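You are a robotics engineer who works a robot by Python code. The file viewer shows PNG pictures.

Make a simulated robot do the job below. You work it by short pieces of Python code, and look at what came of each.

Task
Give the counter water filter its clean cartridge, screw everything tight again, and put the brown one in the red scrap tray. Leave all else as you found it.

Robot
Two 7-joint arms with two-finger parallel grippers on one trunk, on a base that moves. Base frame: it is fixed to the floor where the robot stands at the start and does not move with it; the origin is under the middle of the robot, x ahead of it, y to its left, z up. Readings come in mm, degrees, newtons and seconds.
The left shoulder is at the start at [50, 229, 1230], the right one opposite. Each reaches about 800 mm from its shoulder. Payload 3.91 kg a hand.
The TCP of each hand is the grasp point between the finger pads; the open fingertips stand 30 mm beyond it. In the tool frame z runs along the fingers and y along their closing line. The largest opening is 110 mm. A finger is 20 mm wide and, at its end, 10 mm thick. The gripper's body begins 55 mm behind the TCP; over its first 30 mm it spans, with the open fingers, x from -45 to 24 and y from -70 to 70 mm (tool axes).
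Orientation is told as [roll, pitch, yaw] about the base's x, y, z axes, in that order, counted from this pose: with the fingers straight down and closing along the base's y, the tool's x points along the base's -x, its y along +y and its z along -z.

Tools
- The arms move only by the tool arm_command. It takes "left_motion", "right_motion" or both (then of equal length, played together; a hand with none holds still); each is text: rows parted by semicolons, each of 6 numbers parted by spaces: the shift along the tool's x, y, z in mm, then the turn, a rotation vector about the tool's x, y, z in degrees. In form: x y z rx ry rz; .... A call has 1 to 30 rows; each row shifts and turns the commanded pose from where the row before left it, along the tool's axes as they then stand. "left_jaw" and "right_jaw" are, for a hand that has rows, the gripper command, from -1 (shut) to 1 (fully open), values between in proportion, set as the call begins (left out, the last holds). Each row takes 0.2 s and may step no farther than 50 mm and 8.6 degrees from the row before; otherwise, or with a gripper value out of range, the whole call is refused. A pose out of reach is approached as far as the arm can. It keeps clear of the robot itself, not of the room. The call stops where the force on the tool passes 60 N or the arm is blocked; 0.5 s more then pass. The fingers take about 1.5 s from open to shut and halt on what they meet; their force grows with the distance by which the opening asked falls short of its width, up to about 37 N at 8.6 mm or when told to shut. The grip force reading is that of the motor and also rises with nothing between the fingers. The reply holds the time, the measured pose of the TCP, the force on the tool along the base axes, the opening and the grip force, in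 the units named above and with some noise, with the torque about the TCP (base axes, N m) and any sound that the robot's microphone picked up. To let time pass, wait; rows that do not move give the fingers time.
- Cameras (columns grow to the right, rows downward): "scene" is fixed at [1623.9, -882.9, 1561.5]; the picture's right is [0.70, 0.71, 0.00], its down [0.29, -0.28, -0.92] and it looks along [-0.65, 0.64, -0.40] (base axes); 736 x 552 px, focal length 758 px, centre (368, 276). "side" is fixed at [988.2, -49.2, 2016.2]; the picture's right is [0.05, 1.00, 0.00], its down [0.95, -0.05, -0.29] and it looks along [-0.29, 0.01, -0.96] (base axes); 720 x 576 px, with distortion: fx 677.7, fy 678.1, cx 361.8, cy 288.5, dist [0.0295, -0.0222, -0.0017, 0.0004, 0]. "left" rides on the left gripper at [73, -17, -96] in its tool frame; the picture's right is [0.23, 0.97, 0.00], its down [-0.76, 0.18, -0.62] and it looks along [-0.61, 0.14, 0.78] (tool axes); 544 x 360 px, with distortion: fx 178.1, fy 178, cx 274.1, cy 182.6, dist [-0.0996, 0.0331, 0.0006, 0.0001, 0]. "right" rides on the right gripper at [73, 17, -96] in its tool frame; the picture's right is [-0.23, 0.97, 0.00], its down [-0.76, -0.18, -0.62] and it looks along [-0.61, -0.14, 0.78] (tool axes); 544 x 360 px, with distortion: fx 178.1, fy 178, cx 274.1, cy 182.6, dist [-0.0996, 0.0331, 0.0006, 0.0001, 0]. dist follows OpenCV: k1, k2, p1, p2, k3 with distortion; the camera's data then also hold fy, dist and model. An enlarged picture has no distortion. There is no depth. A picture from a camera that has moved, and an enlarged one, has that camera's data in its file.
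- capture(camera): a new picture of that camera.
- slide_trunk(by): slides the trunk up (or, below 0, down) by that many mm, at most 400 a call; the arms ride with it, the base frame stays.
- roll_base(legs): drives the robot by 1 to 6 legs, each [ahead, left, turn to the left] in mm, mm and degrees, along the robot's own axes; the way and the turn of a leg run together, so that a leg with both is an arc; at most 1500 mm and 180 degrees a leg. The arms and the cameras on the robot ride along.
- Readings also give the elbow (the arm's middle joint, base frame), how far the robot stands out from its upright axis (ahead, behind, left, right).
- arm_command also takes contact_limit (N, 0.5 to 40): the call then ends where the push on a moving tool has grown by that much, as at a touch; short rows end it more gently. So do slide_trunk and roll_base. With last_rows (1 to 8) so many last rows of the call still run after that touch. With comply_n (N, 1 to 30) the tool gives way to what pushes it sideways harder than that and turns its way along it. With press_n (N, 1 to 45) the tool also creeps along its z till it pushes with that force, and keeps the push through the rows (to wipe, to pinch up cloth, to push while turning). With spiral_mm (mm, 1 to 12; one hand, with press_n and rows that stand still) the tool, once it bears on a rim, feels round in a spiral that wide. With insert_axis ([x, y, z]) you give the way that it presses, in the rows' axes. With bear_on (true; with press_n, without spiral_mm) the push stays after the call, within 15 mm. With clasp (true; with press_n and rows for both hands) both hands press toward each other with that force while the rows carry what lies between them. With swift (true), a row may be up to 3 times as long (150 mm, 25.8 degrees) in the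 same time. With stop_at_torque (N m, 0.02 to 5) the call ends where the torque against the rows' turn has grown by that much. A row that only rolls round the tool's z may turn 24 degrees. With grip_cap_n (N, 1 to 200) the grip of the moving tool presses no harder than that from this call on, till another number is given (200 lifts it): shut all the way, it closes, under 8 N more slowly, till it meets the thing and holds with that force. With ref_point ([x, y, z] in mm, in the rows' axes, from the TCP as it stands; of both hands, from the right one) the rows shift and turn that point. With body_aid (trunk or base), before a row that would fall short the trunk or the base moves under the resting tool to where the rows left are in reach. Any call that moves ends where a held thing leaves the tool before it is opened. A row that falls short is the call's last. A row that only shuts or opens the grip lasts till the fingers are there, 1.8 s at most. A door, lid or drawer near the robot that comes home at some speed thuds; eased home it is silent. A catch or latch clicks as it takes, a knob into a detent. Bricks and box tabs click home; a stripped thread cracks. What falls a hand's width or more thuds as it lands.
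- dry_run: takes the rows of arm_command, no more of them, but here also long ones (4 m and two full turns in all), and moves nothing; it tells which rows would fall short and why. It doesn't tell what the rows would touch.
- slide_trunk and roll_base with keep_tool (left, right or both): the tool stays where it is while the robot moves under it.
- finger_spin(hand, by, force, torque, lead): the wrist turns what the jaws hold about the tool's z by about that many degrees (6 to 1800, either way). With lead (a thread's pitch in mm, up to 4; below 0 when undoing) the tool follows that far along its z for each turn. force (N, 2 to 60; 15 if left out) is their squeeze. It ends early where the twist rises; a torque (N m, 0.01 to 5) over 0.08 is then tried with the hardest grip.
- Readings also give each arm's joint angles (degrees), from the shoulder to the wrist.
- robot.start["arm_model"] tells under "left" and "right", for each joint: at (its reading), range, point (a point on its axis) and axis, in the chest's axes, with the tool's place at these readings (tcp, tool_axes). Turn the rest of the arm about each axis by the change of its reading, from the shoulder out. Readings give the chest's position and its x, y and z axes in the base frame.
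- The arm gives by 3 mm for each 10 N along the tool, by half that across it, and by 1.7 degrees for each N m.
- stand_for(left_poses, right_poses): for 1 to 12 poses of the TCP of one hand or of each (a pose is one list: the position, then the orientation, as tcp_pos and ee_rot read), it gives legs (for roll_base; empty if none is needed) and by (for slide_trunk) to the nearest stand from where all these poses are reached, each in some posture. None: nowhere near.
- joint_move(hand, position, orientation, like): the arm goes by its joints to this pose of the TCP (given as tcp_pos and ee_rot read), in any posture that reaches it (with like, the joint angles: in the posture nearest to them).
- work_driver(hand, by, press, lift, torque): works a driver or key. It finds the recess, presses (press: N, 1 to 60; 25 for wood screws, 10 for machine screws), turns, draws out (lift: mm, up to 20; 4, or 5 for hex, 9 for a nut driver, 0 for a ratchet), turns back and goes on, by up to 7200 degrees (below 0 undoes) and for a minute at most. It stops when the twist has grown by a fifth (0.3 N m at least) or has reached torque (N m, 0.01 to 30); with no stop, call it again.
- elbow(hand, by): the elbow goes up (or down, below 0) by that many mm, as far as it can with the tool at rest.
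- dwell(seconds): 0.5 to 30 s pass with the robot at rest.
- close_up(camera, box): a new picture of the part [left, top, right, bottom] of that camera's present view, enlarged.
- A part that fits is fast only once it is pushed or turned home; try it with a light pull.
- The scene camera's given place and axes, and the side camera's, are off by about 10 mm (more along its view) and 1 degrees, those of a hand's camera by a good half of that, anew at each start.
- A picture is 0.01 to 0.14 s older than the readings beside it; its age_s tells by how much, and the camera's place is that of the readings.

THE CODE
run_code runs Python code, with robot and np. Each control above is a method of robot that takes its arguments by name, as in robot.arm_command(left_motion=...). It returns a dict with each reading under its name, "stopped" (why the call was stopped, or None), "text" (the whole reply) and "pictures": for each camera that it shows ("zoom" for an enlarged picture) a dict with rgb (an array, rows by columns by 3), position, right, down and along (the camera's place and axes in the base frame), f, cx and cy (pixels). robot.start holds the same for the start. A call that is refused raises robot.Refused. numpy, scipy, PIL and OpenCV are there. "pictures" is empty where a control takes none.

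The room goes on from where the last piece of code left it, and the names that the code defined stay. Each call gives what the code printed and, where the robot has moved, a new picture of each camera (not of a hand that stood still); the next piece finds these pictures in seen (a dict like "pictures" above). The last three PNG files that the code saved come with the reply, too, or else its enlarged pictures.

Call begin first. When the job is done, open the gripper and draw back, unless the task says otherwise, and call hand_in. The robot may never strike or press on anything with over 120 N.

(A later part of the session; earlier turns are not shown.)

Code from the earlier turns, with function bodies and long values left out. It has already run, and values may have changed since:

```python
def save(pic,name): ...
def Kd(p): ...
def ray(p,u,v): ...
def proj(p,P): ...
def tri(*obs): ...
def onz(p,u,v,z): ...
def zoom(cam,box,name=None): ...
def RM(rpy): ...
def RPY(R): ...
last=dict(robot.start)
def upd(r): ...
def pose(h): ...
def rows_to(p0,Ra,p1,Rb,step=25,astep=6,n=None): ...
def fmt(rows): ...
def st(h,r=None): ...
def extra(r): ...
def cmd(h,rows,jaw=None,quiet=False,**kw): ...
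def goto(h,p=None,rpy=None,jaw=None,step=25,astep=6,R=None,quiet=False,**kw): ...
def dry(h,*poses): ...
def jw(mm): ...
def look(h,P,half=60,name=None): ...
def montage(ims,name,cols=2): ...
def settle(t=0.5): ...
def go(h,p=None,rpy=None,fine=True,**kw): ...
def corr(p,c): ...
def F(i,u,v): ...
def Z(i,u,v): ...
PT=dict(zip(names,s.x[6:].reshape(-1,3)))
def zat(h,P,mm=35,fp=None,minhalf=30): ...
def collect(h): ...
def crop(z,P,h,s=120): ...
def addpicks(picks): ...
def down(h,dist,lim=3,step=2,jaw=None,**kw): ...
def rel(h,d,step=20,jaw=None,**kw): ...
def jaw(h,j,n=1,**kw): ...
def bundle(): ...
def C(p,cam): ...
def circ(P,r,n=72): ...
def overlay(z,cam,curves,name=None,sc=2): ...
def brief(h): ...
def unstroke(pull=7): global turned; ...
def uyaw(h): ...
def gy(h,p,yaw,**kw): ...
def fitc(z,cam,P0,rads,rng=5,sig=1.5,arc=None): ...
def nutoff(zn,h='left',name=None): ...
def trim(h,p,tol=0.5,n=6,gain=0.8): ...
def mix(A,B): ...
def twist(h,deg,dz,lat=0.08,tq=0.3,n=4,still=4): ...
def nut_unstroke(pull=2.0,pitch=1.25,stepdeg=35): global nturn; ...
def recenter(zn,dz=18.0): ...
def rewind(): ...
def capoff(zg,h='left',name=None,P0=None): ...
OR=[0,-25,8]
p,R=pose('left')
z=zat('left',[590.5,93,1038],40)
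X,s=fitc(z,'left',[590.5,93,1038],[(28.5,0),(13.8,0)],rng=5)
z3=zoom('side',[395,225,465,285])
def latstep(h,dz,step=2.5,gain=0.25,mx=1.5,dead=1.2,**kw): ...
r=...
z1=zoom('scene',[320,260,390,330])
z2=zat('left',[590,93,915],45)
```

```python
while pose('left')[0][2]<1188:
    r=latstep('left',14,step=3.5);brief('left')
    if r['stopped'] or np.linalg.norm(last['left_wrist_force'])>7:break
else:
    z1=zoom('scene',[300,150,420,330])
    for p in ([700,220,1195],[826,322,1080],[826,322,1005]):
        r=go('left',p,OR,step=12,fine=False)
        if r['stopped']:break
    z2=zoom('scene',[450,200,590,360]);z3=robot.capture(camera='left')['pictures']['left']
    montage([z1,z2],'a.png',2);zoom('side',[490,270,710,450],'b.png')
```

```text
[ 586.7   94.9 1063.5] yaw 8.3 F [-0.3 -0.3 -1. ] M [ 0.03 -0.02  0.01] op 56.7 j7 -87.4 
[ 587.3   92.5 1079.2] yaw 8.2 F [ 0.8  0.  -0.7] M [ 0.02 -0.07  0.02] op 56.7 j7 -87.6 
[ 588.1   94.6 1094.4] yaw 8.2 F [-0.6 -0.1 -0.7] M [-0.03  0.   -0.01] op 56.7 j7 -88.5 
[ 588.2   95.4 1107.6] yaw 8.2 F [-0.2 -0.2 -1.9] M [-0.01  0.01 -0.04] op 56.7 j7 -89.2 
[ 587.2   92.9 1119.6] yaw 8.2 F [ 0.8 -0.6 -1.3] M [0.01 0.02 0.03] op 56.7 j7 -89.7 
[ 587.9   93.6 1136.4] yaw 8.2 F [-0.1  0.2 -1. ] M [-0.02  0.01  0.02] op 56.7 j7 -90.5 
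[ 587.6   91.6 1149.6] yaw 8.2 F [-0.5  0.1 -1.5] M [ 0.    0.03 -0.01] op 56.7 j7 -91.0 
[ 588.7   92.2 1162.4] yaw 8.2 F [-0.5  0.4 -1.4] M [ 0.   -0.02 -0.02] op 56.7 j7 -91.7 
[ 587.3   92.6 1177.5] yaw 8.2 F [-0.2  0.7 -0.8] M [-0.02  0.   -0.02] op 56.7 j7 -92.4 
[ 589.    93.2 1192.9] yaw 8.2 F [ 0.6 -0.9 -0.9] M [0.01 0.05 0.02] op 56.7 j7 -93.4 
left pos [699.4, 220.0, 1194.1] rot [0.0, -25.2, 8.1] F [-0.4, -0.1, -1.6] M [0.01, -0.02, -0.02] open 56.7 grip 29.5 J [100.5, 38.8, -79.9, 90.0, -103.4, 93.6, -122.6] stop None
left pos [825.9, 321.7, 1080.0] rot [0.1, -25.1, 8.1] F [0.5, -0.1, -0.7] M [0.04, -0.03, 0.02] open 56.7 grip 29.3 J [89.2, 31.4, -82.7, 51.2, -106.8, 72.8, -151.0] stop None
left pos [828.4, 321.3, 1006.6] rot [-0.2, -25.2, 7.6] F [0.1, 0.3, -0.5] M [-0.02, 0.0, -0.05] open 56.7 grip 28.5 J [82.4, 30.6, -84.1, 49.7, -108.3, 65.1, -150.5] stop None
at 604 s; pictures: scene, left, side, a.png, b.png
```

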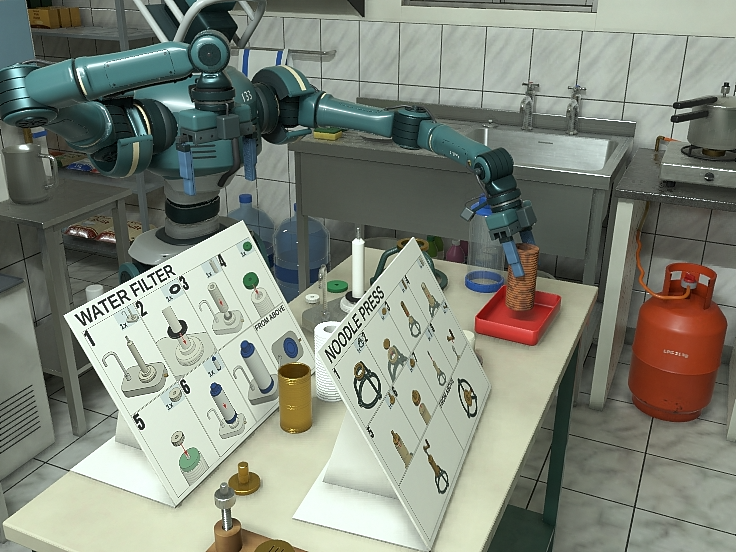

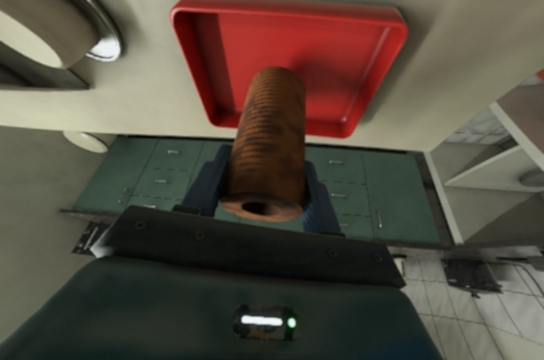

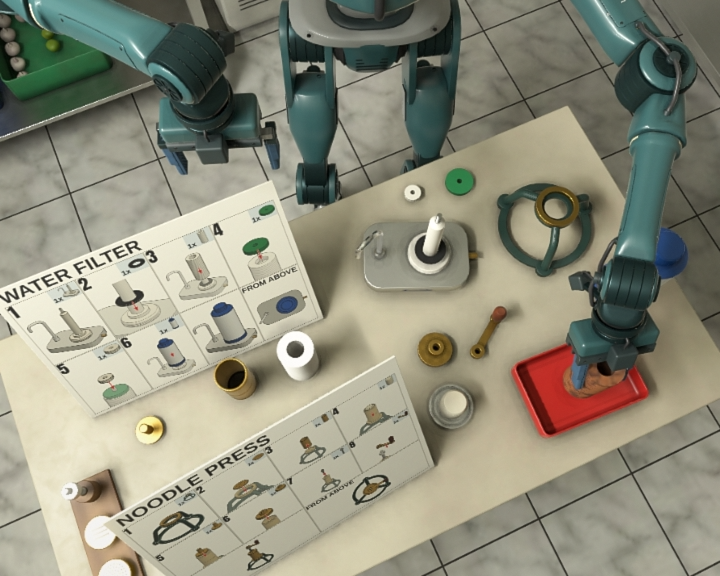

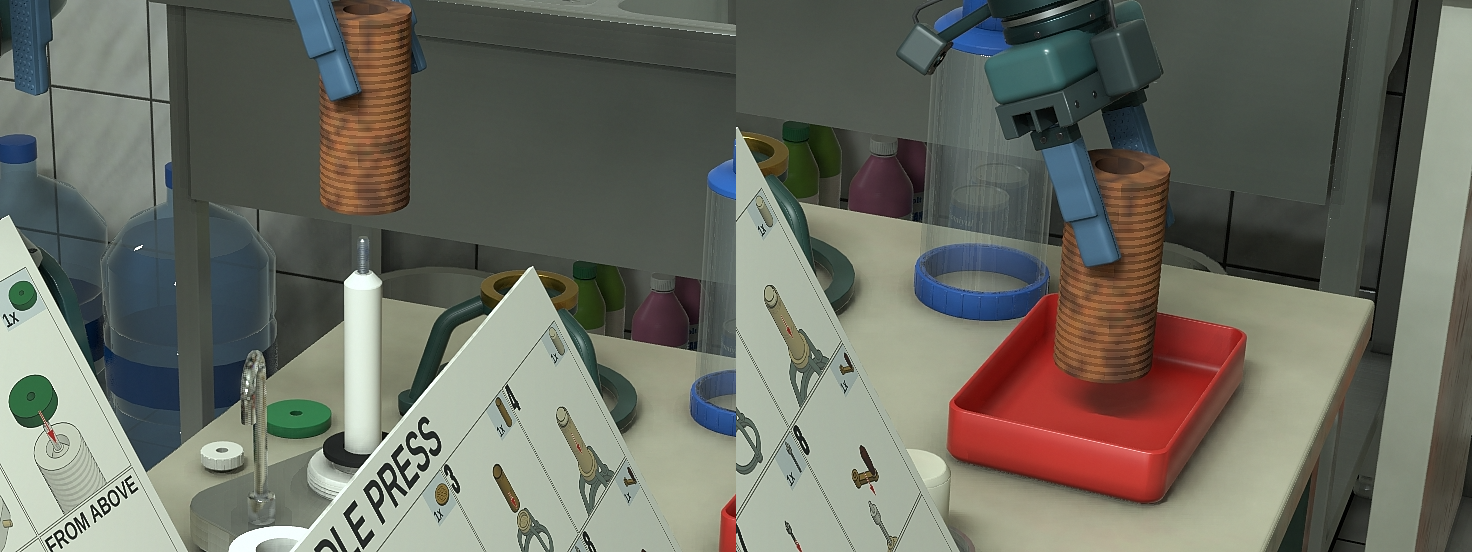

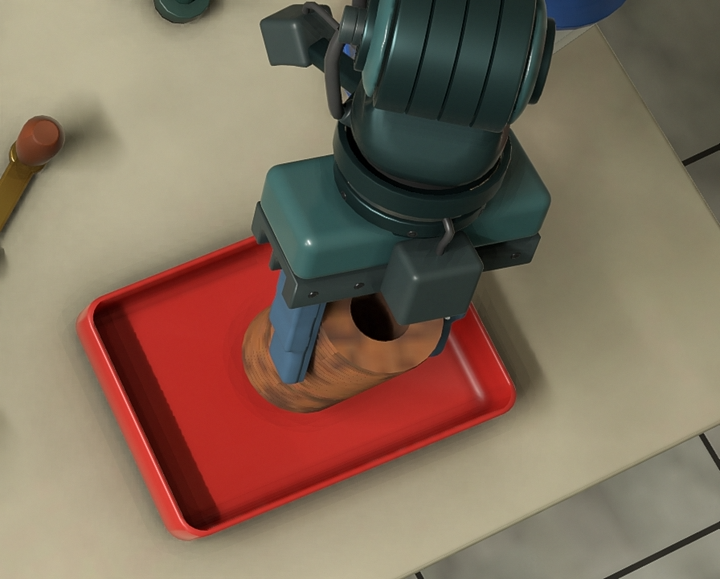

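```python
r=rel('left',[-1,0,-22],step=3,contact_limit=3,quiet=True);settle();st('left')
if not r['stopped']:
    r=down('left',22,lim=2.5,step=0.8,quiet=True);settle();st('left');print(r['stopped'])
if r['stopped'] and pose('left')[0][2]<977:
    jaw('left',jw(84),quiet=True);settle();st('left')
    rel('left',[-25,-3,70],step=8,quiet=True);settle()
    go('left',[740,280,1170],OR,fine=False)
    gy('left',[560,300,1200],10,fine=False)
z2=zoom('scene',[450,200,590,360]);z3=zoom('side',[490,270,710,450]);montage([z2,z3],'a.png')
```

```text
left pos [826.9, 321.5, 983.7] rot [-0.2, -25.2, 7.6] F [-0.4, 0.4, -1.5] M [0.0, 0.02, 0.03] open 56.7 grip 29.1 J [80.3, 30.3, -84.5, 48.9, -108.8, 62.7, -150.5] stop None
left pos [824.5, 318.9, 969.3] rot [-0.1, -24.9, 7.5] F [0.5, -0.7, -0.2] M [-0.07, 0.02, 0.02] open 56.7 grip 29.5 J [79.1, 29.9, -84.8, 48.4, -109.1, 61.3, -150.3] stop None
stopped in row 21 (left hand): the force on the tool changed by as much as was asked; the commanded pose now lies on the row's line, as far along as the tool got
left pos [826.2, 320.8, 969.5] rot [-0.1, -24.9, 7.5] F [1.3, 0.3, 0.4] M [0.0, 0.0, -0.02] open 83.9 grip 0.0 J [79.1, 29.9, -84.7, 48.0, -109.0, 61.3, -150.5] stop None
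left pos [741.1, 280.1, 1169.1] rot [0.0, -25.1, 8.2] F [0.0, -0.2, 0.4] M [0.0, 0.0, -0.02] open 83.9 grip 0.0 J [97.2, 41.5, -80.6, 80.4, -105.3, 87.5, -134.2] stop None
left pos [559.5, 299.3, 1199.6] rot [0.3, -0.2, 9.8] F [0.6, 0.2, 0.4] M [-0.02, -0.01, 0.04] open 83.9 grip 0.2 J [109.1, 57.4, -85.4, 102.9, -75.1, 107.7, -121.9] stop None
at 621 s; pictures: scene, left, side, a.png
```

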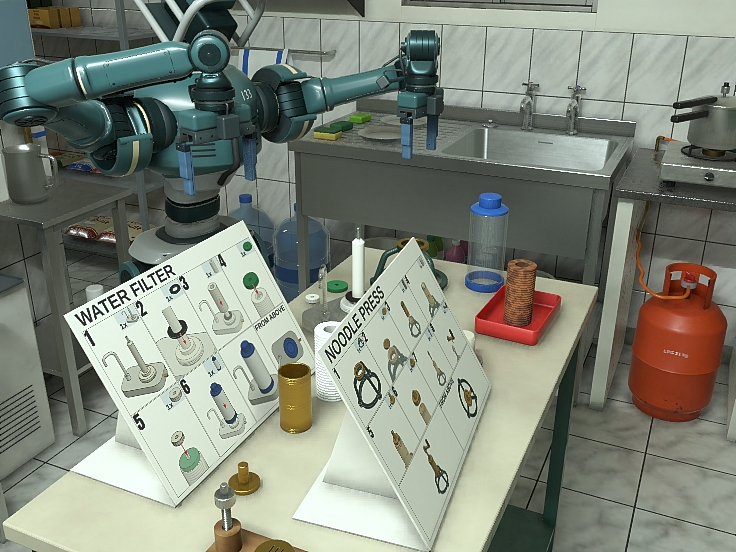

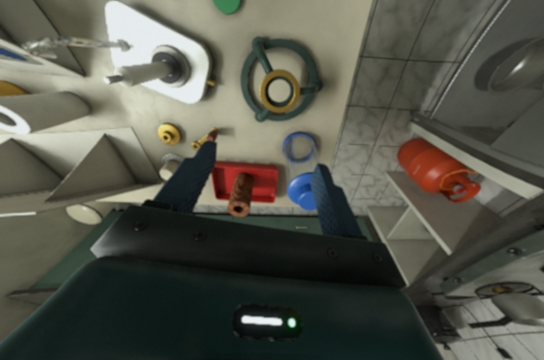

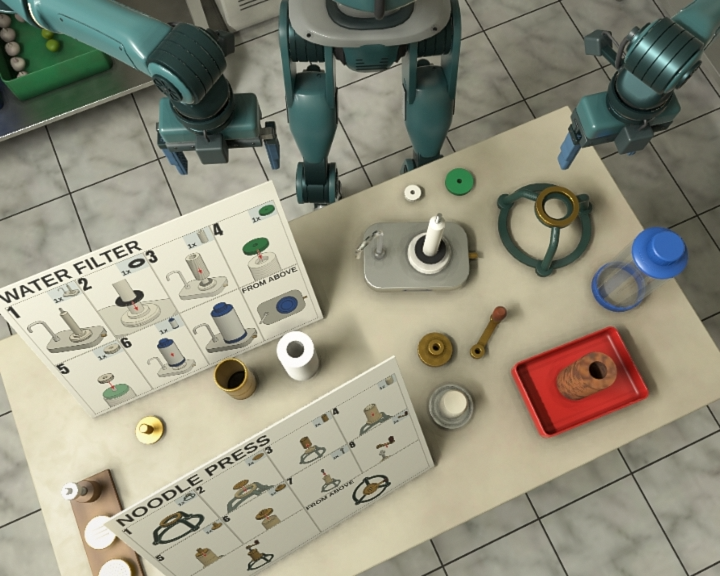

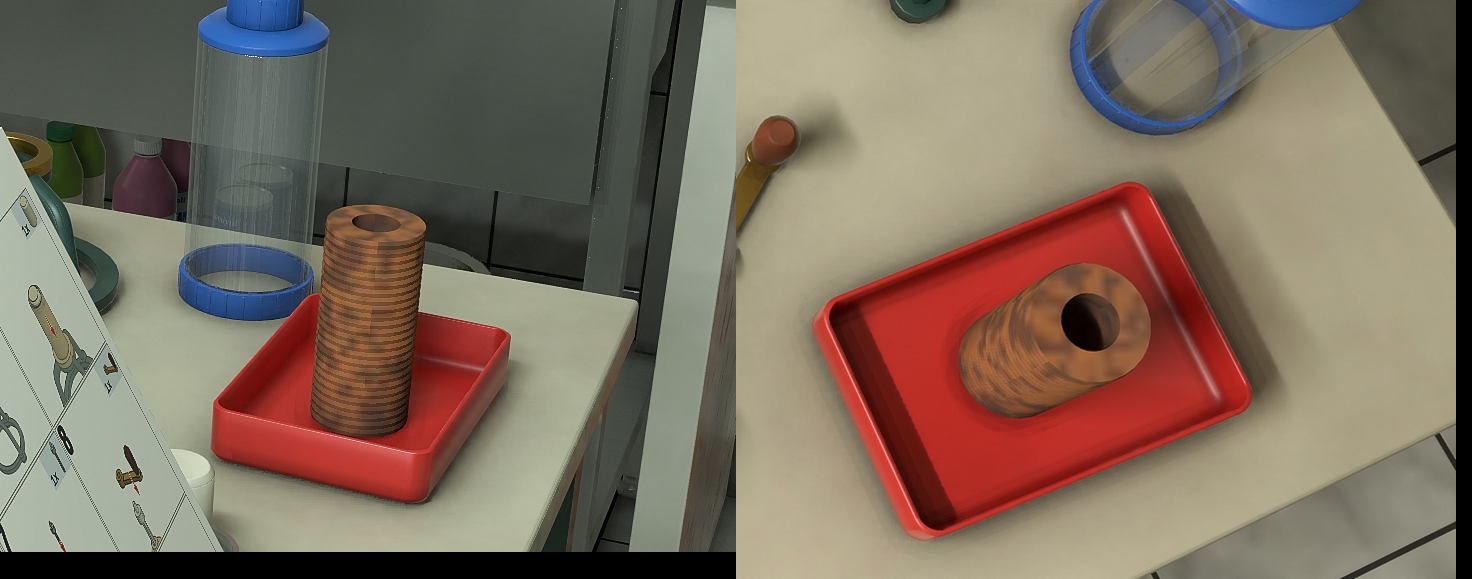

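```python
go('left',[520,330,1200],fine=False)
dry('right',([767,-138,1190],[0,0,21]),([767,-138,1080],[0,0,21]),([767,-138,978],[0,0,21]))
dry('right',([767,-138,1190],[0,-10,21]),([767,-138,1080],[0,-10,21]),([767,-138,978],[0,-10,21]))
print(last['right_elbow'],last['right_joint angles'])
```

```text
left pos [522.7, 329.3, 1200.8] rot [0.3, -0.2, 9.8] F [0.4, 0.2, 0.4] M [-0.01, 0.01, -0.01] open 83.9 grip 0.0 J [110.0, 66.1, -83.6, 110.3, -73.4, 110.1, -122.6] stop None
right hand would fall short: row 2, 3, 4, 5, 6 (row 2: joint 7 at its end (1 is at the shoulder); short by 17.0 mm and 2.0 degrees; another posture of the arm reaches the last pose; with body_aid the robot looks for a place from which the rows are in reach)
every row is in reach
[371.6, -426.3, 1350.7] [123.5, 47.3, -99.6, 100.3, -64.6, 100.6, -126.7]
at 623 s; pictures: scene, left, side
```

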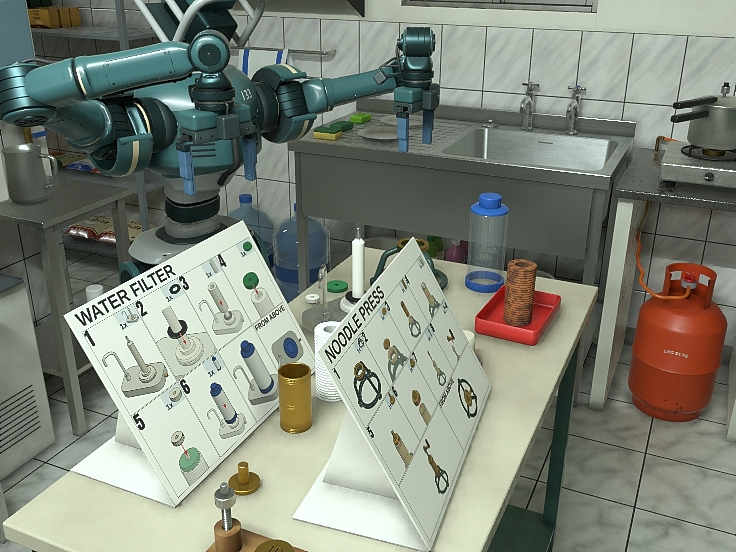

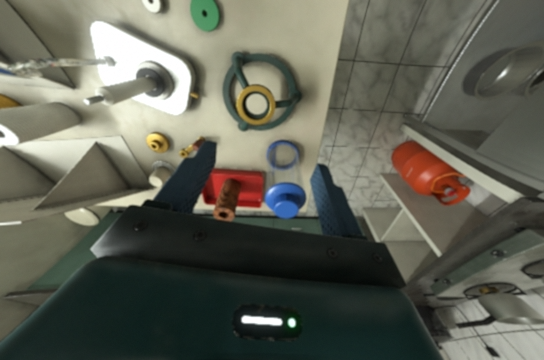

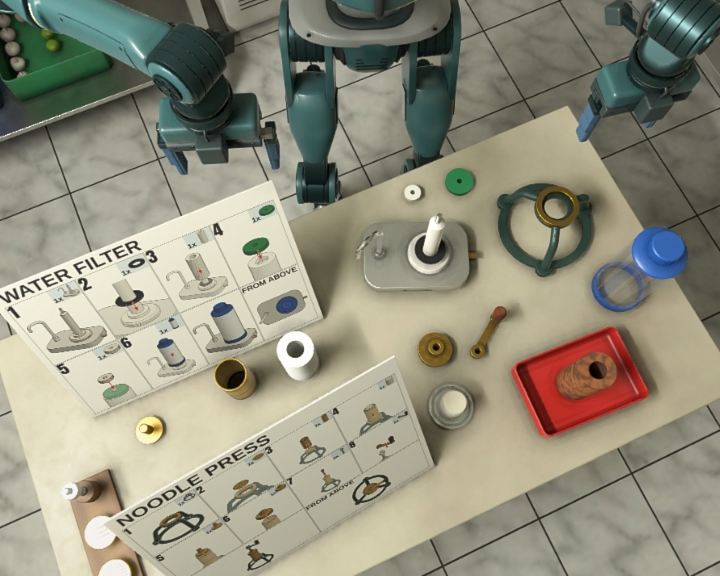

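```python
def segd(a,b,c,d):
    t=np.linspace(0,1,60)[:,None];P=np.array(a)+(np.array(b)-np.array(a))*t;Q=np.array(c)+(np.array(d)-np.array(c))*t
    return np.min(np.linalg.norm(P[:,None]-Q[None],axis=2))
WF=([548.5,-151.7,1126],[690,-536,1126]);NPB=([815.5,6,1126],[1000,-366,1126])
def clear(h='right'):
    p,R=pose(h);w=p-190*R[:,2];e=np.array(last[h+'_elbow']);cam=p+R@np.array([73,17 if h=='right' else -17,-96])
    print('elbow',e,'wrist',w,'forearm-WF %.0f  hand-NP %.0f hand-WF %.0f cam-WF %.0f'%(segd(e,w,*WF),segd(w,p,*NPB),segd(w,p,*WF),segd(cam,cam,*WF)))
OC=[0,-10,8]
go('right',[700,-130,1220],OC,fine=False,jaw=jw(82));clear()
go('right',[764,-138,1170],OC,fine=False);clear()
go('right',[764,-138,1090],OC,fine=False,step=10);clear()
r=goto('right',[764,-138,1035],OC,step=5,contact_limit=5,quiet=True);settle();st('right');clear()
z=zat('right',PT['clean'],45)
X,s=fitc(z,'right',PT['clean'],[(28.7,0),(13.8,0)],rng=6);print(X,s)
p,R=pose('right')
overlay(z,'right',[circ(X,28.7),circ(X,13.8),circ([p[0],p[1],985],1,12)],'a.png');
```

```text
right pos [698.0, -131.2, 1218.2] rot [-0.3, -9.8, 7.9] F [-0.4, -0.3, 0.3] M [0.0, 0.01, 0.02] open 82.1 grip 0.0 J [114.6, 26.4, -98.2, 71.5, -76.3, 91.9, -143.2] stop None
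elbow [ 444.4 -332.6 1346.6] wrist [ 665.83 -134.66 1405.42] forearm-WF 249  hand-NP 190 hand-WF 174 cam-WF 186
right pos [766.7, -136.4, 1170.9] rot [0.1, -10.3, 7.9] F [0.7, 0.0, 0.3] M [-0.01, 0.02, 0.02] open 82.1 grip 0.0 J [106.8, 17.7, -99.3, 50.9, -79.3, 87.6, -155.1] stop None
elbow [ 472.3 -285.9 1314.4] wrist [ 733.1  -141.4  1357.84] forearm-WF 204  hand-NP 116 hand-WF 215 cam-WF 179
right pos [762.2, -137.7, 1090.3] rot [-0.1, -10.2, 8.3] F [-0.4, -0.1, 0.3] M [0.02, -0.04, 0.0] open 82.1 grip 0.1 J [101.8, 20.9, -103.7, 58.4, -80.5, 78.8, -151.8] stop None
elbow [ 474.8 -300.6 1280.7] wrist [ 728.86 -142.23 1277.3 ] forearm-WF 153  hand-NP 116 hand-WF 196 cam-WF 130
right pos [763.5, -136.4, 1034.1] rot [0.5, -9.9, 7.8] F [-0.2, -0.4, -0.4] M [0.0, 0.03, 0.01] open 82.1 grip 0.0 J [96.5, 20.8, -104.8, 58.3, -82.6, 73.8, -150.9] stop None
elbow [ 477.8 -299.8 1256.8] wrist [ 731.36 -142.48 1221.26] forearm-WF 116  hand-NP 124 hand-WF 188 cam-WF 125
[ 767.26 -136.77  984.74] 7.615842435839005
at 633 s; pictures: scene, right, side, a.png
```

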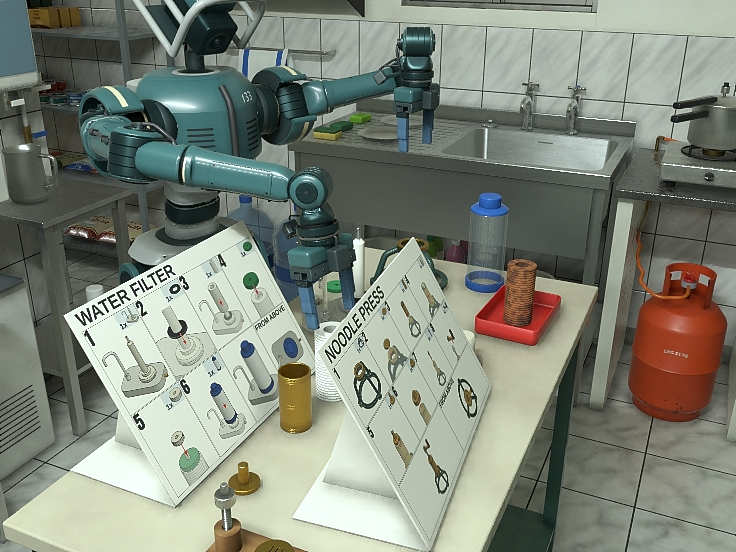

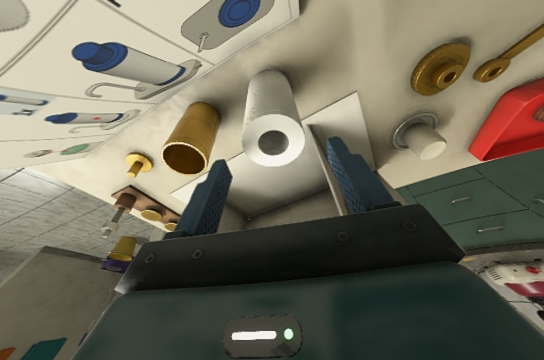

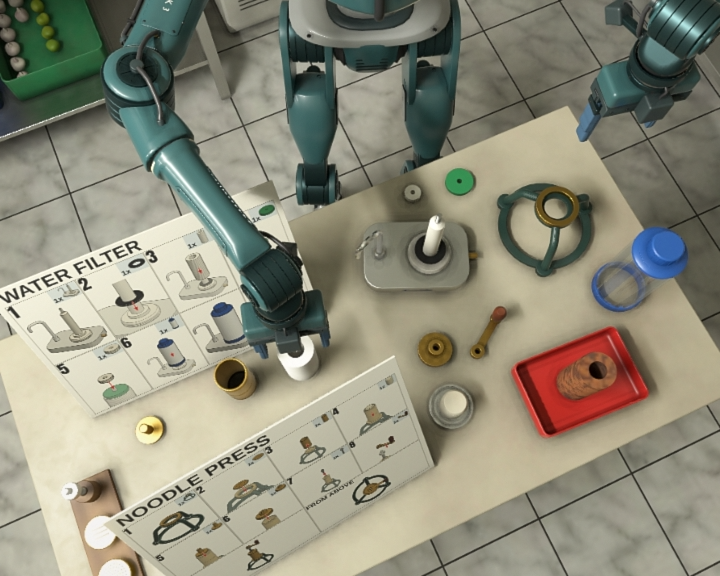

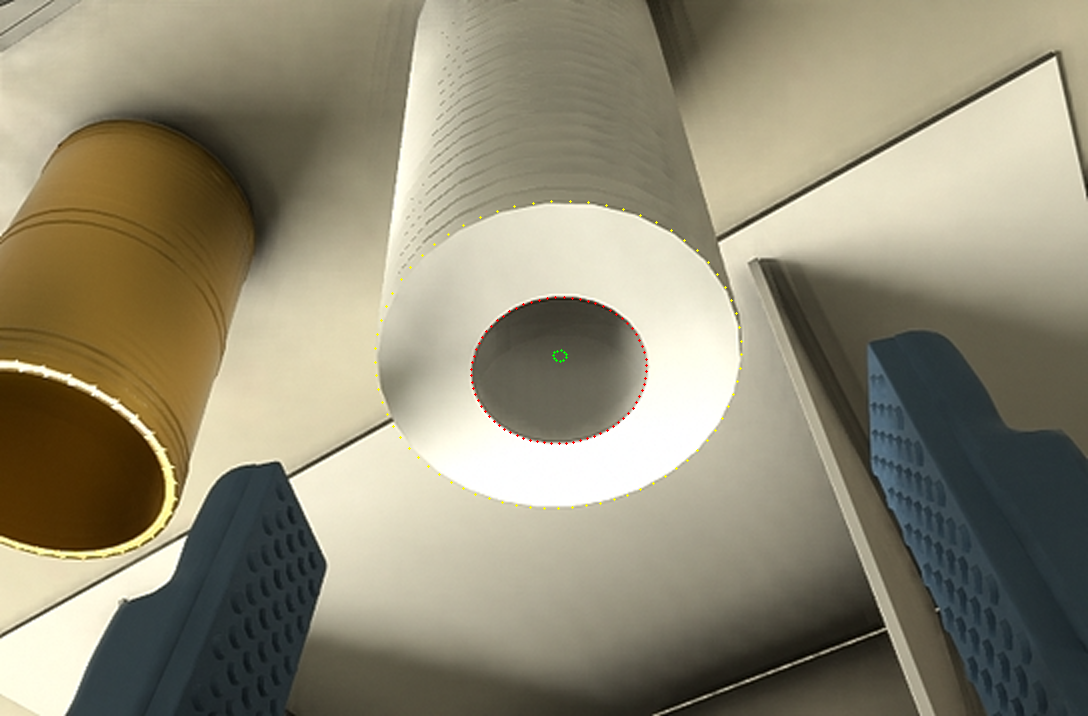

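```python
r=goto('right',[765.5,-137,978],OC,step=4,contact_limit=4,quiet=True,jaw=jw(76));settle();st('right');clear()
if not r['stopped']:
    z=zat('right',PT['clean'],45)
    X,s=fitc(z,'right',PT['clean'],[(28.5,0),(13.8,0)],rng=4);p,R=pose('right');print(X,s,'tool',R.T@(X-p))
    e=(R.T@(X-p))[1]
    if abs(e)>1: cmd('right',[[0,e*.8,0,0,0,0]],quiet=True);settle()
    jaw('right',-1,quiet=True,grip_cap_n=32);settle();st('right')
    GC=pose('right')
    r=rel('right',[0,0,12],step=3,quiet=True);settle();st('right')
    z=zat('right',PT['clean']-[0,0,30],70);save(z,'a.png')
    zoom('scene',[270,290,390,420],'b.png')
```

```text
right pos [765.0, -139.1, 977.5] rot [-0.2, -9.8, 7.8] F [-0.6, -0.6, -0.4] M [0.02, 0.05, 0.0] open 76.2 grip 0.1 J [91.0, 19.2, -106.1, 55.3, -85.1, 69.1, -151.4] stop None
elbow [ 482.3 -291.9 1229.4] wrist [ 732.87 -142.83 1164.73] forearm-WF 77  hand-NP 132 hand-WF 180 cam-WF 142
[ 768.73 -136.97  984.74] 6.547125274185762 tool [-5.16  1.59 -6.46]
right pos [766.8, -137.0, 979.1] rot [-0.3, -9.8, 7.8] F [-0.2, -0.9, 0.3] M [0.01, 0.01, 0.02] open 56.0 grip 29.4 J [91.0, 19.0, -106.1, 55.2, -85.1, 69.1, -151.3] stop None
right pos [765.5, -138.6, 989.5] rot [-0.3, -9.8, 7.8] F [0.7, -0.1, 0.0] M [0.0, -0.01, 0.0] open 56.0 grip 29.3 J [92.1, 19.5, -105.8, 56.2, -84.9, 70.1, -151.0] stop None
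at 641 s; pictures: scene, right, side, a.png, b.png
```

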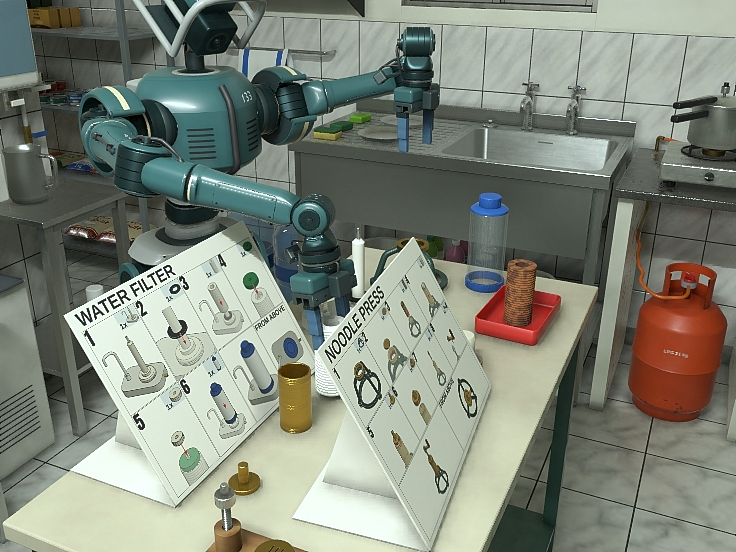

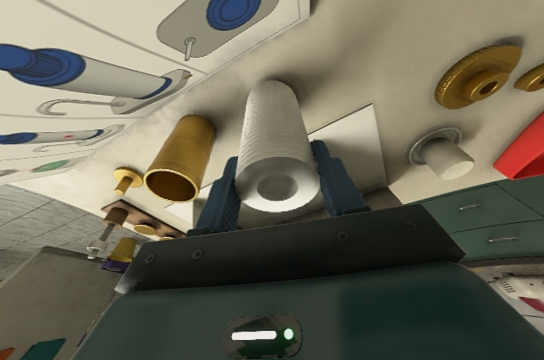

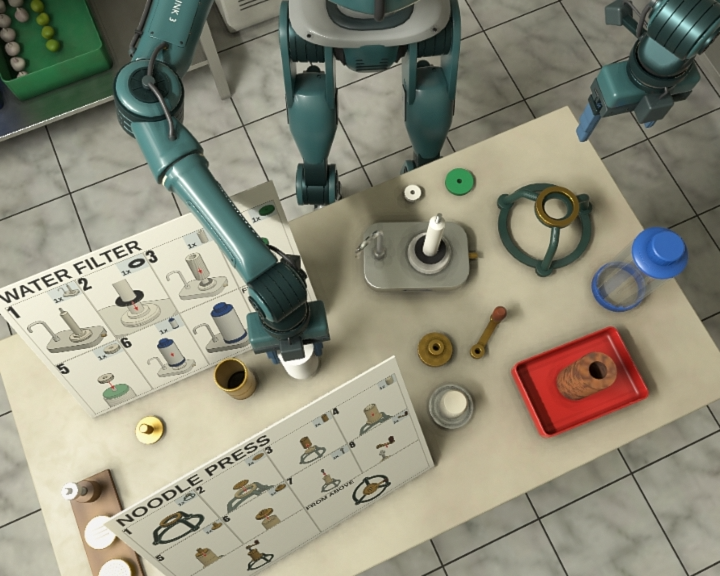

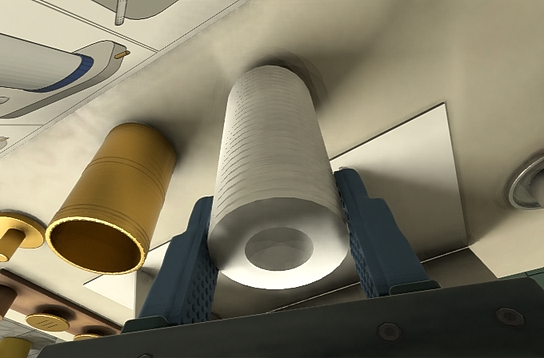

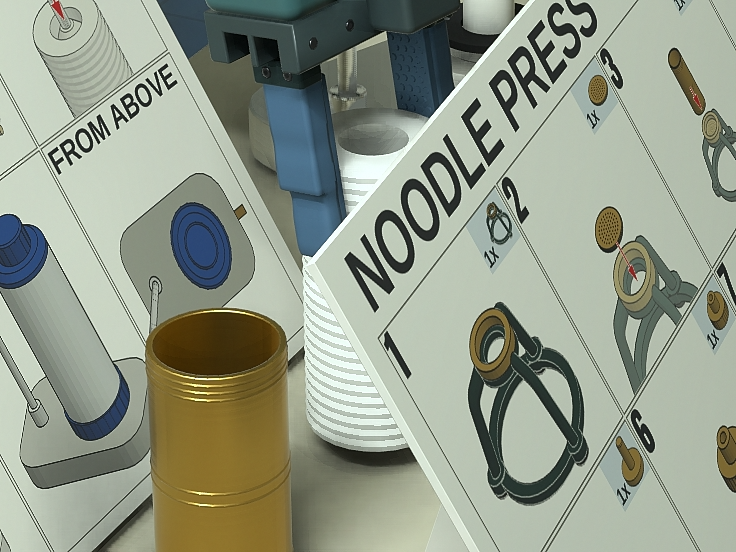

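```python
for p in ([760,-136,1080],[750,-130,1200],[588.5,93,1200]):
    r=go('right',p,OC,step=10,fine=False);clear()
    if r['stopped']:break
z1=zoom('scene',[300,130,420,290]);z2=zat('left',[590,93,1090],110);z3=zat('right',[590,93,1050],60);z4=zoom('side',[385,150,505,290])
montage([z1,z2,z3,z4],'a.png')
```

```text
right pos [759.4, -133.3, 1080.3] rot [-0.2, -10.1, 8.1] F [-0.5, -0.1, -0.5] M [-0.01, 0.04, 0.0] open 56.0 grip 29.4 J [101.3, 20.7, -104.3, 59.1, -80.7, 78.0, -150.8] stop None
elbow [ 474.7 -301.5 1282.5] wrist [ 726.32 -137.34 1267.35] forearm-WF 150  hand-NP 118 hand-WF 193 cam-WF 126
right pos [749.2, -132.6, 1200.9] rot [-0.2, -10.1, 8.1] F [0.0, 0.0, -0.4] M [0.01, 0.02, -0.01] open 56.0 grip 29.6 J [111.0, 18.5, -99.7, 53.7, -76.9, 90.6, -153.5] stop None
elbow [ 463.5 -289.9 1331.3] wrist [ 716.12 -136.64 1387.95] forearm-WF 226  hand-NP 142 hand-WF 209 cam-WF 192
right pos [588.7, 94.1, 1201.4] rot [0.3, -9.7, 8.1] F [-0.1, -0.2, -1.2] M [0.03, 0.02, 0.0] open 56.0 grip 28.8 J [117.4, 0.8, -95.6, 75.9, -71.1, 87.7, -113.7] stop None
elbow [ 457.2 -193.8 1367.8] wrist [ 557.15   88.6  1388.68] forearm-WF 256  hand-NP 255 hand-WF 260 cam-WF 300
at 654 s; pictures: scene, right, side, a.png
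```

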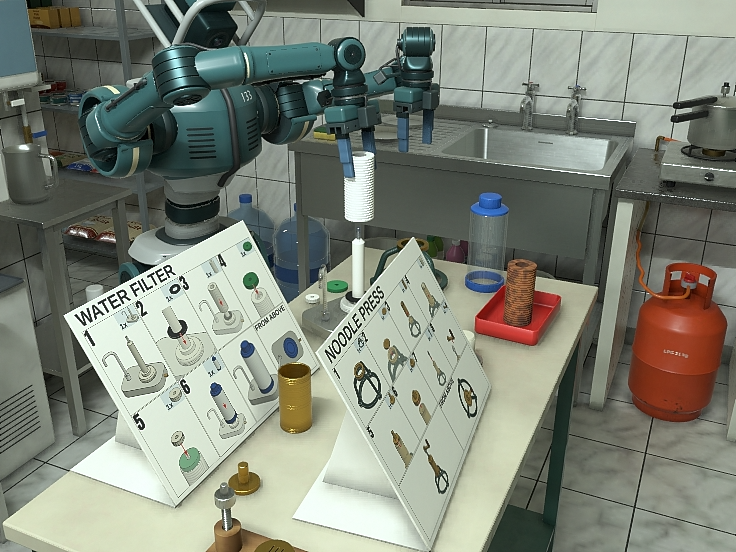

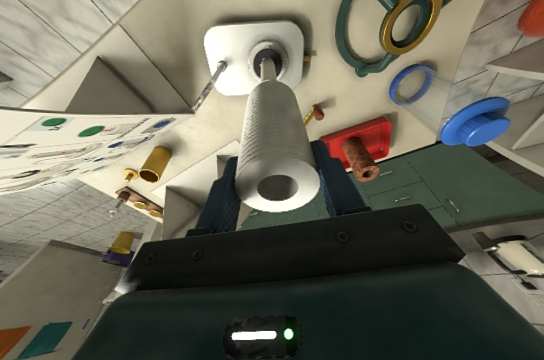

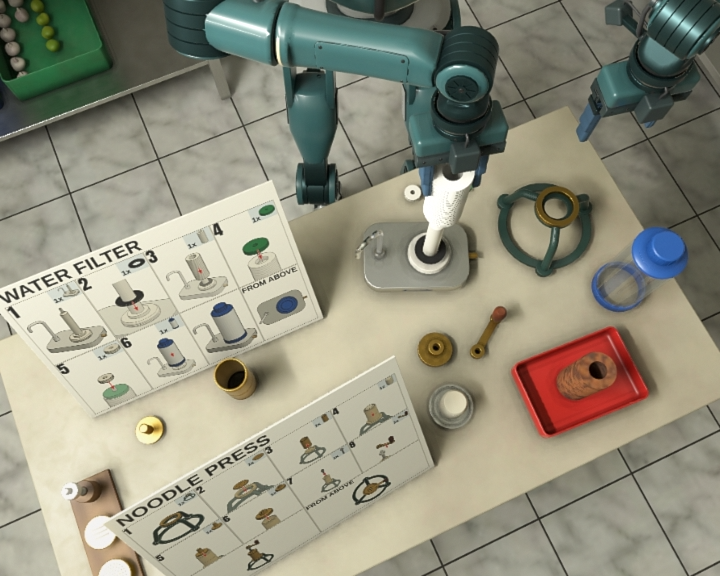

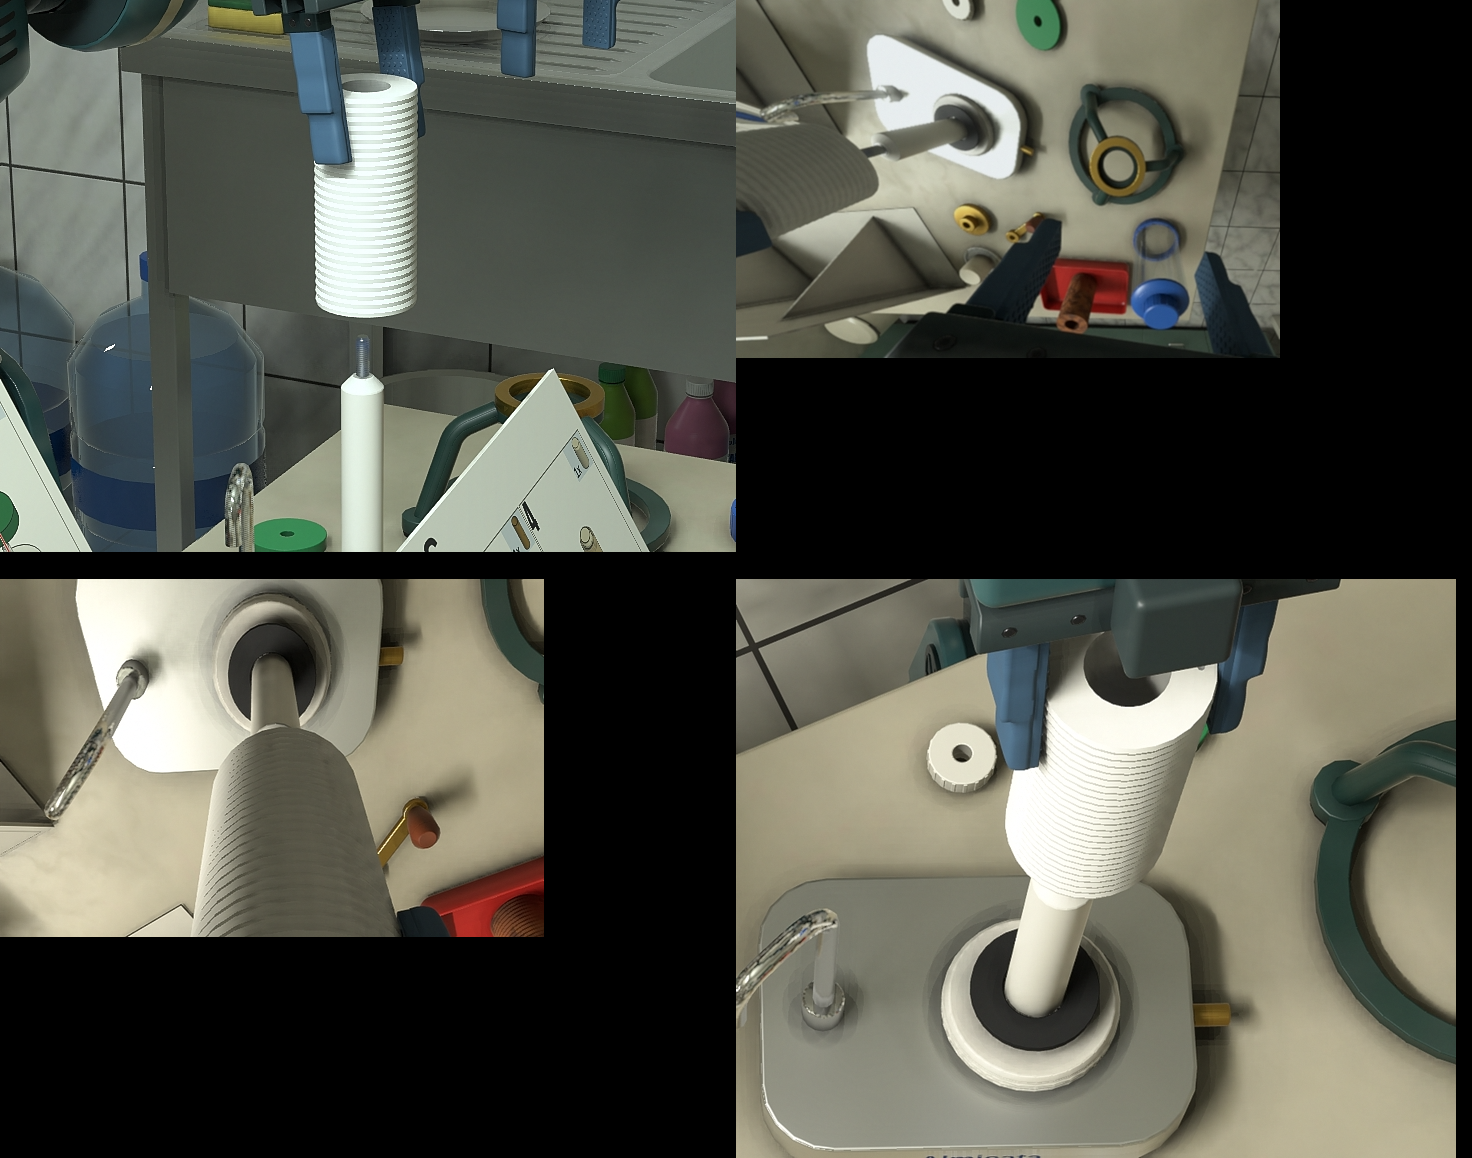

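```python
def cartcheck(name='a.png'):
    p,R=pose('right')
    zt=zat('right',p+[2,0,6],40)
    T,s=fitc(zt,'right',p+[2,0,6.3],[(28.5,0),(13.8,0)],rng=4)
    zb=zat('right',[590,93,980],70)
    W,s2=fitc(zb,'right',[590,93,912],[(26,0)],rng=6,arc=(60,300))
    print('cart top',T,s,'washer',W,s2,'diff',(T-W)[:2])
    B=T-[0,0,126]
    o=overlay(zb,'right',[circ(W,26),circ(B,28.5),circ([W[0],W[1],1032],12.2,36)],name)
    return T,W
T,W=cartcheck()
```

```text
cart top [ 592.66   95.02 1207.7 ] 7.246359282561622 washer [588.23  93.45 912.  ] 4.133939104440826 diff [4.43 1.57]
at 654 s; pictures: a.png
```

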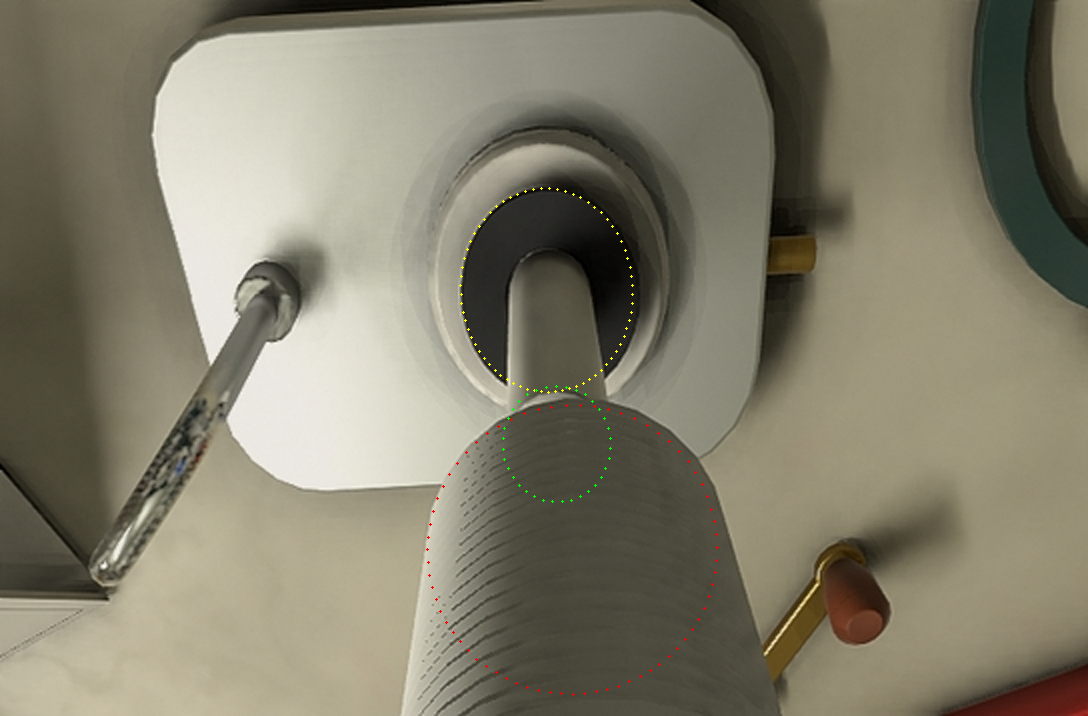

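```python
r=rel('right',[-1.5,-1.5,-36],step=3,contact_limit=3,quiet=True);settle();brief('right')
z1=zoom('scene',[325,195,391,261])
if not r['stopped']:
    for i in range(8):
        r=latstep('right',-4,step=1.4,contact_limit=4);brief('right')
        if r['stopped'] or last['right_wrist_force'][2]>4:break
z2=zoom('scene',[325,195,391,261]);montage([z1,z2],'a.png')
```

```text
[ 588.2   91.8 1166.6] yaw 8.1 F [-0.3 -0.6  0. ] M [-0.01 -0.04  0.  ] op 56.0 j7 -111.3 
[ 587.    93.2 1163.3] yaw 8.1 F [-0.5  0.3 -1.4] M [-0.01  0.02 -0.01] op 56.0 j7 -111.3 
[ 588.4   92.  1157.7] yaw 8.1 F [-0.1  0.2 -0.1] M [-0.03  0.   -0.03] op 56.0 j7 -110.9 
[ 588.    93.  1153.5] yaw 8.1 F [-1.   0.9 -0.4] M [-0.01  0.   -0.02] op 56.0 j7 -110.6 
[ 587.4   93.7 1150.9] yaw 8.1 F [-0.1 -0.4  0.3] M [-0.04 -0.02  0.02] op 56.0 j7 -110.5 
[ 588.5   91.9 1147.3] yaw 8.1 F [ 0.  -0.4  0.1] M [-0.03  0.01 -0.07] op 56.0 j7 -110.3 
[ 589.    93.2 1142.1] yaw 8.1 F [ 0.   0.1 -1.2] M [ 0.02 -0.02  0.01] op 56.1 j7 -110.2 
[ 588.5   93.7 1139.8] yaw 8.1 F [ 0.5  0.3 -1.2] M [0.05 0.01 0.04] op 56.1 j7 -109.9 
[ 588.4   92.9 1136.4] yaw 8.1 F [-0.1 -0.5 -0.8] M [-0.01 -0.01  0.01] op 56.1 j7 -109.7
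at 670 s; pictures: scene, right, side, a.png
```

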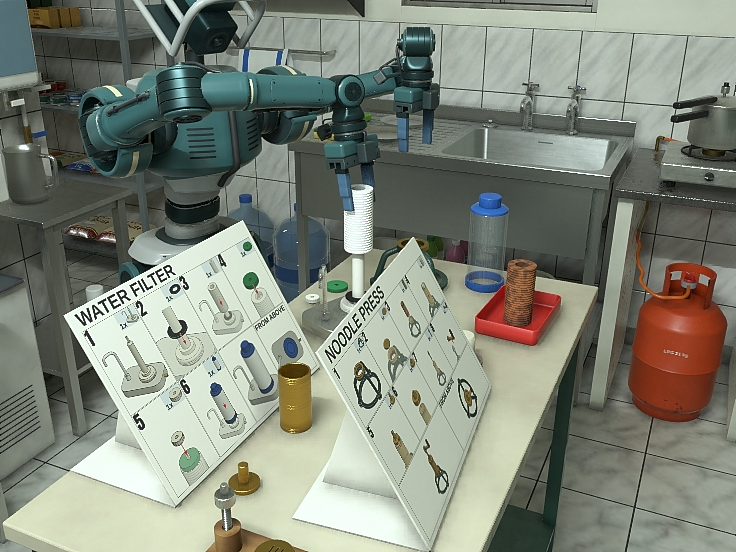

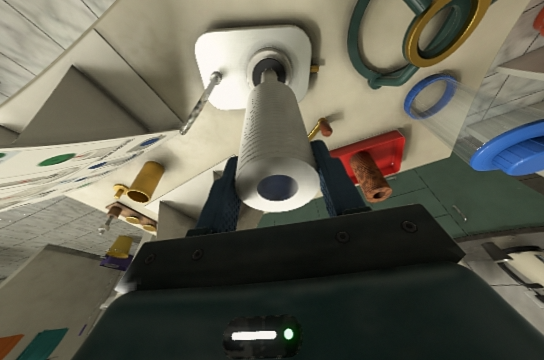

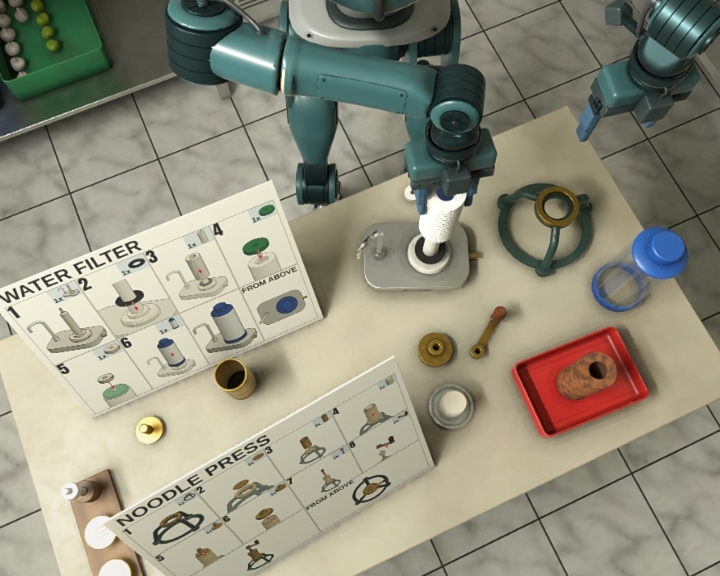

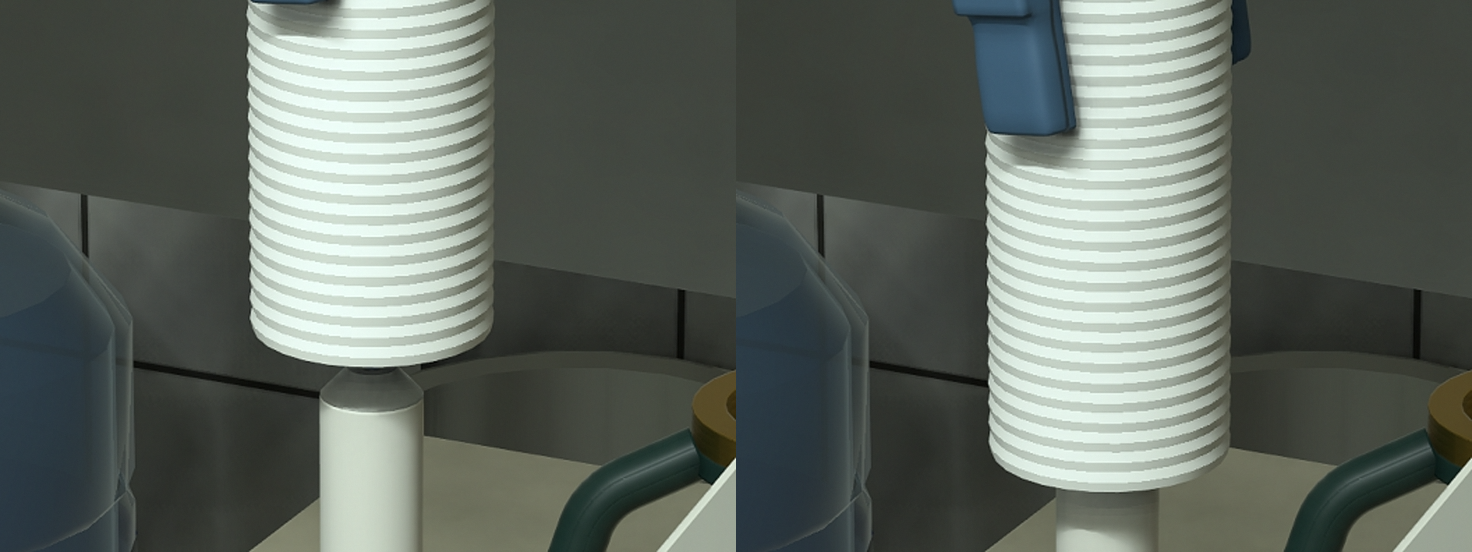

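```python
while pose('right')[0][2]>1050:
    r=latstep('right',-12,step=3,contact_limit=4);brief('right')
    if r['stopped'] or last['right_wrist_force'][2]>4:break
else:
    r=down('right',24,lim=4,step=0.8,quiet=True);settle();st('right');print(r['stopped'])
z1=zoom('scene',[320,260,390,330]);z2=zoom('scene',[325,205,391,271]);montage([z1,z2],'a.png')
```

```text
[ 587.9   92.6 1122.8] yaw 8.1 F [-0.1 -0.7 -0.7] M [ 0.01  0.   -0.03] op 56.1 j7 -109.1 
[ 588.2   93.1 1109.8] yaw 8.1 F [-0.1  0.2 -0.9] M [ 0.01  0.02 -0.01] op 56.1 j7 -108.7 
[ 589.2   94.9 1098.9] yaw 8.0 F [ 0.5 -1.1 -1.8] M [-0.1   0.04  0.02] op 56.1 j7 -108.0 
[ 590.4   94.2 1085.8] yaw 8.0 F [-1.6 -1.9 -1.7] M [-0.19  0.12 -0.01] op 56.1 j7 -107.7 
[ 588.2   92.7 1074.6] yaw 8.1 F [-0.4 -0.1 -0.5] M [-0.02  0.03  0.02] op 56.1 j7 -106.9 
[ 588.3   91.9 1063.1] yaw 8.1 F [-0.7  0.5 -1.6] M [0. 0. 0.] op 56.1 j7 -106.4 
[ 588.6   91.8 1049.5] yaw 8.1 F [ 0.3 -0.8 -1.6] M [0.   0.04 0.03] op 56.1 j7 -105.6 
right pos [587.9, 92.3, 1033.1] rot [0.5, -10.1, 8.1] F [0.6, -0.2, 0.9] M [-0.05, 0.03, 0.02] open 56.1 grip 28.8 J [103.4, 0.8, -107.4, 84.8, -84.5, 71.3, -105.2] stop None
stopped in row 26 (right hand): the force on the tool changed by as much as was asked; the commanded pose now lies on the row's line, as far along as the tool got
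at 689 s; pictures: scene, right, side, a.png
```

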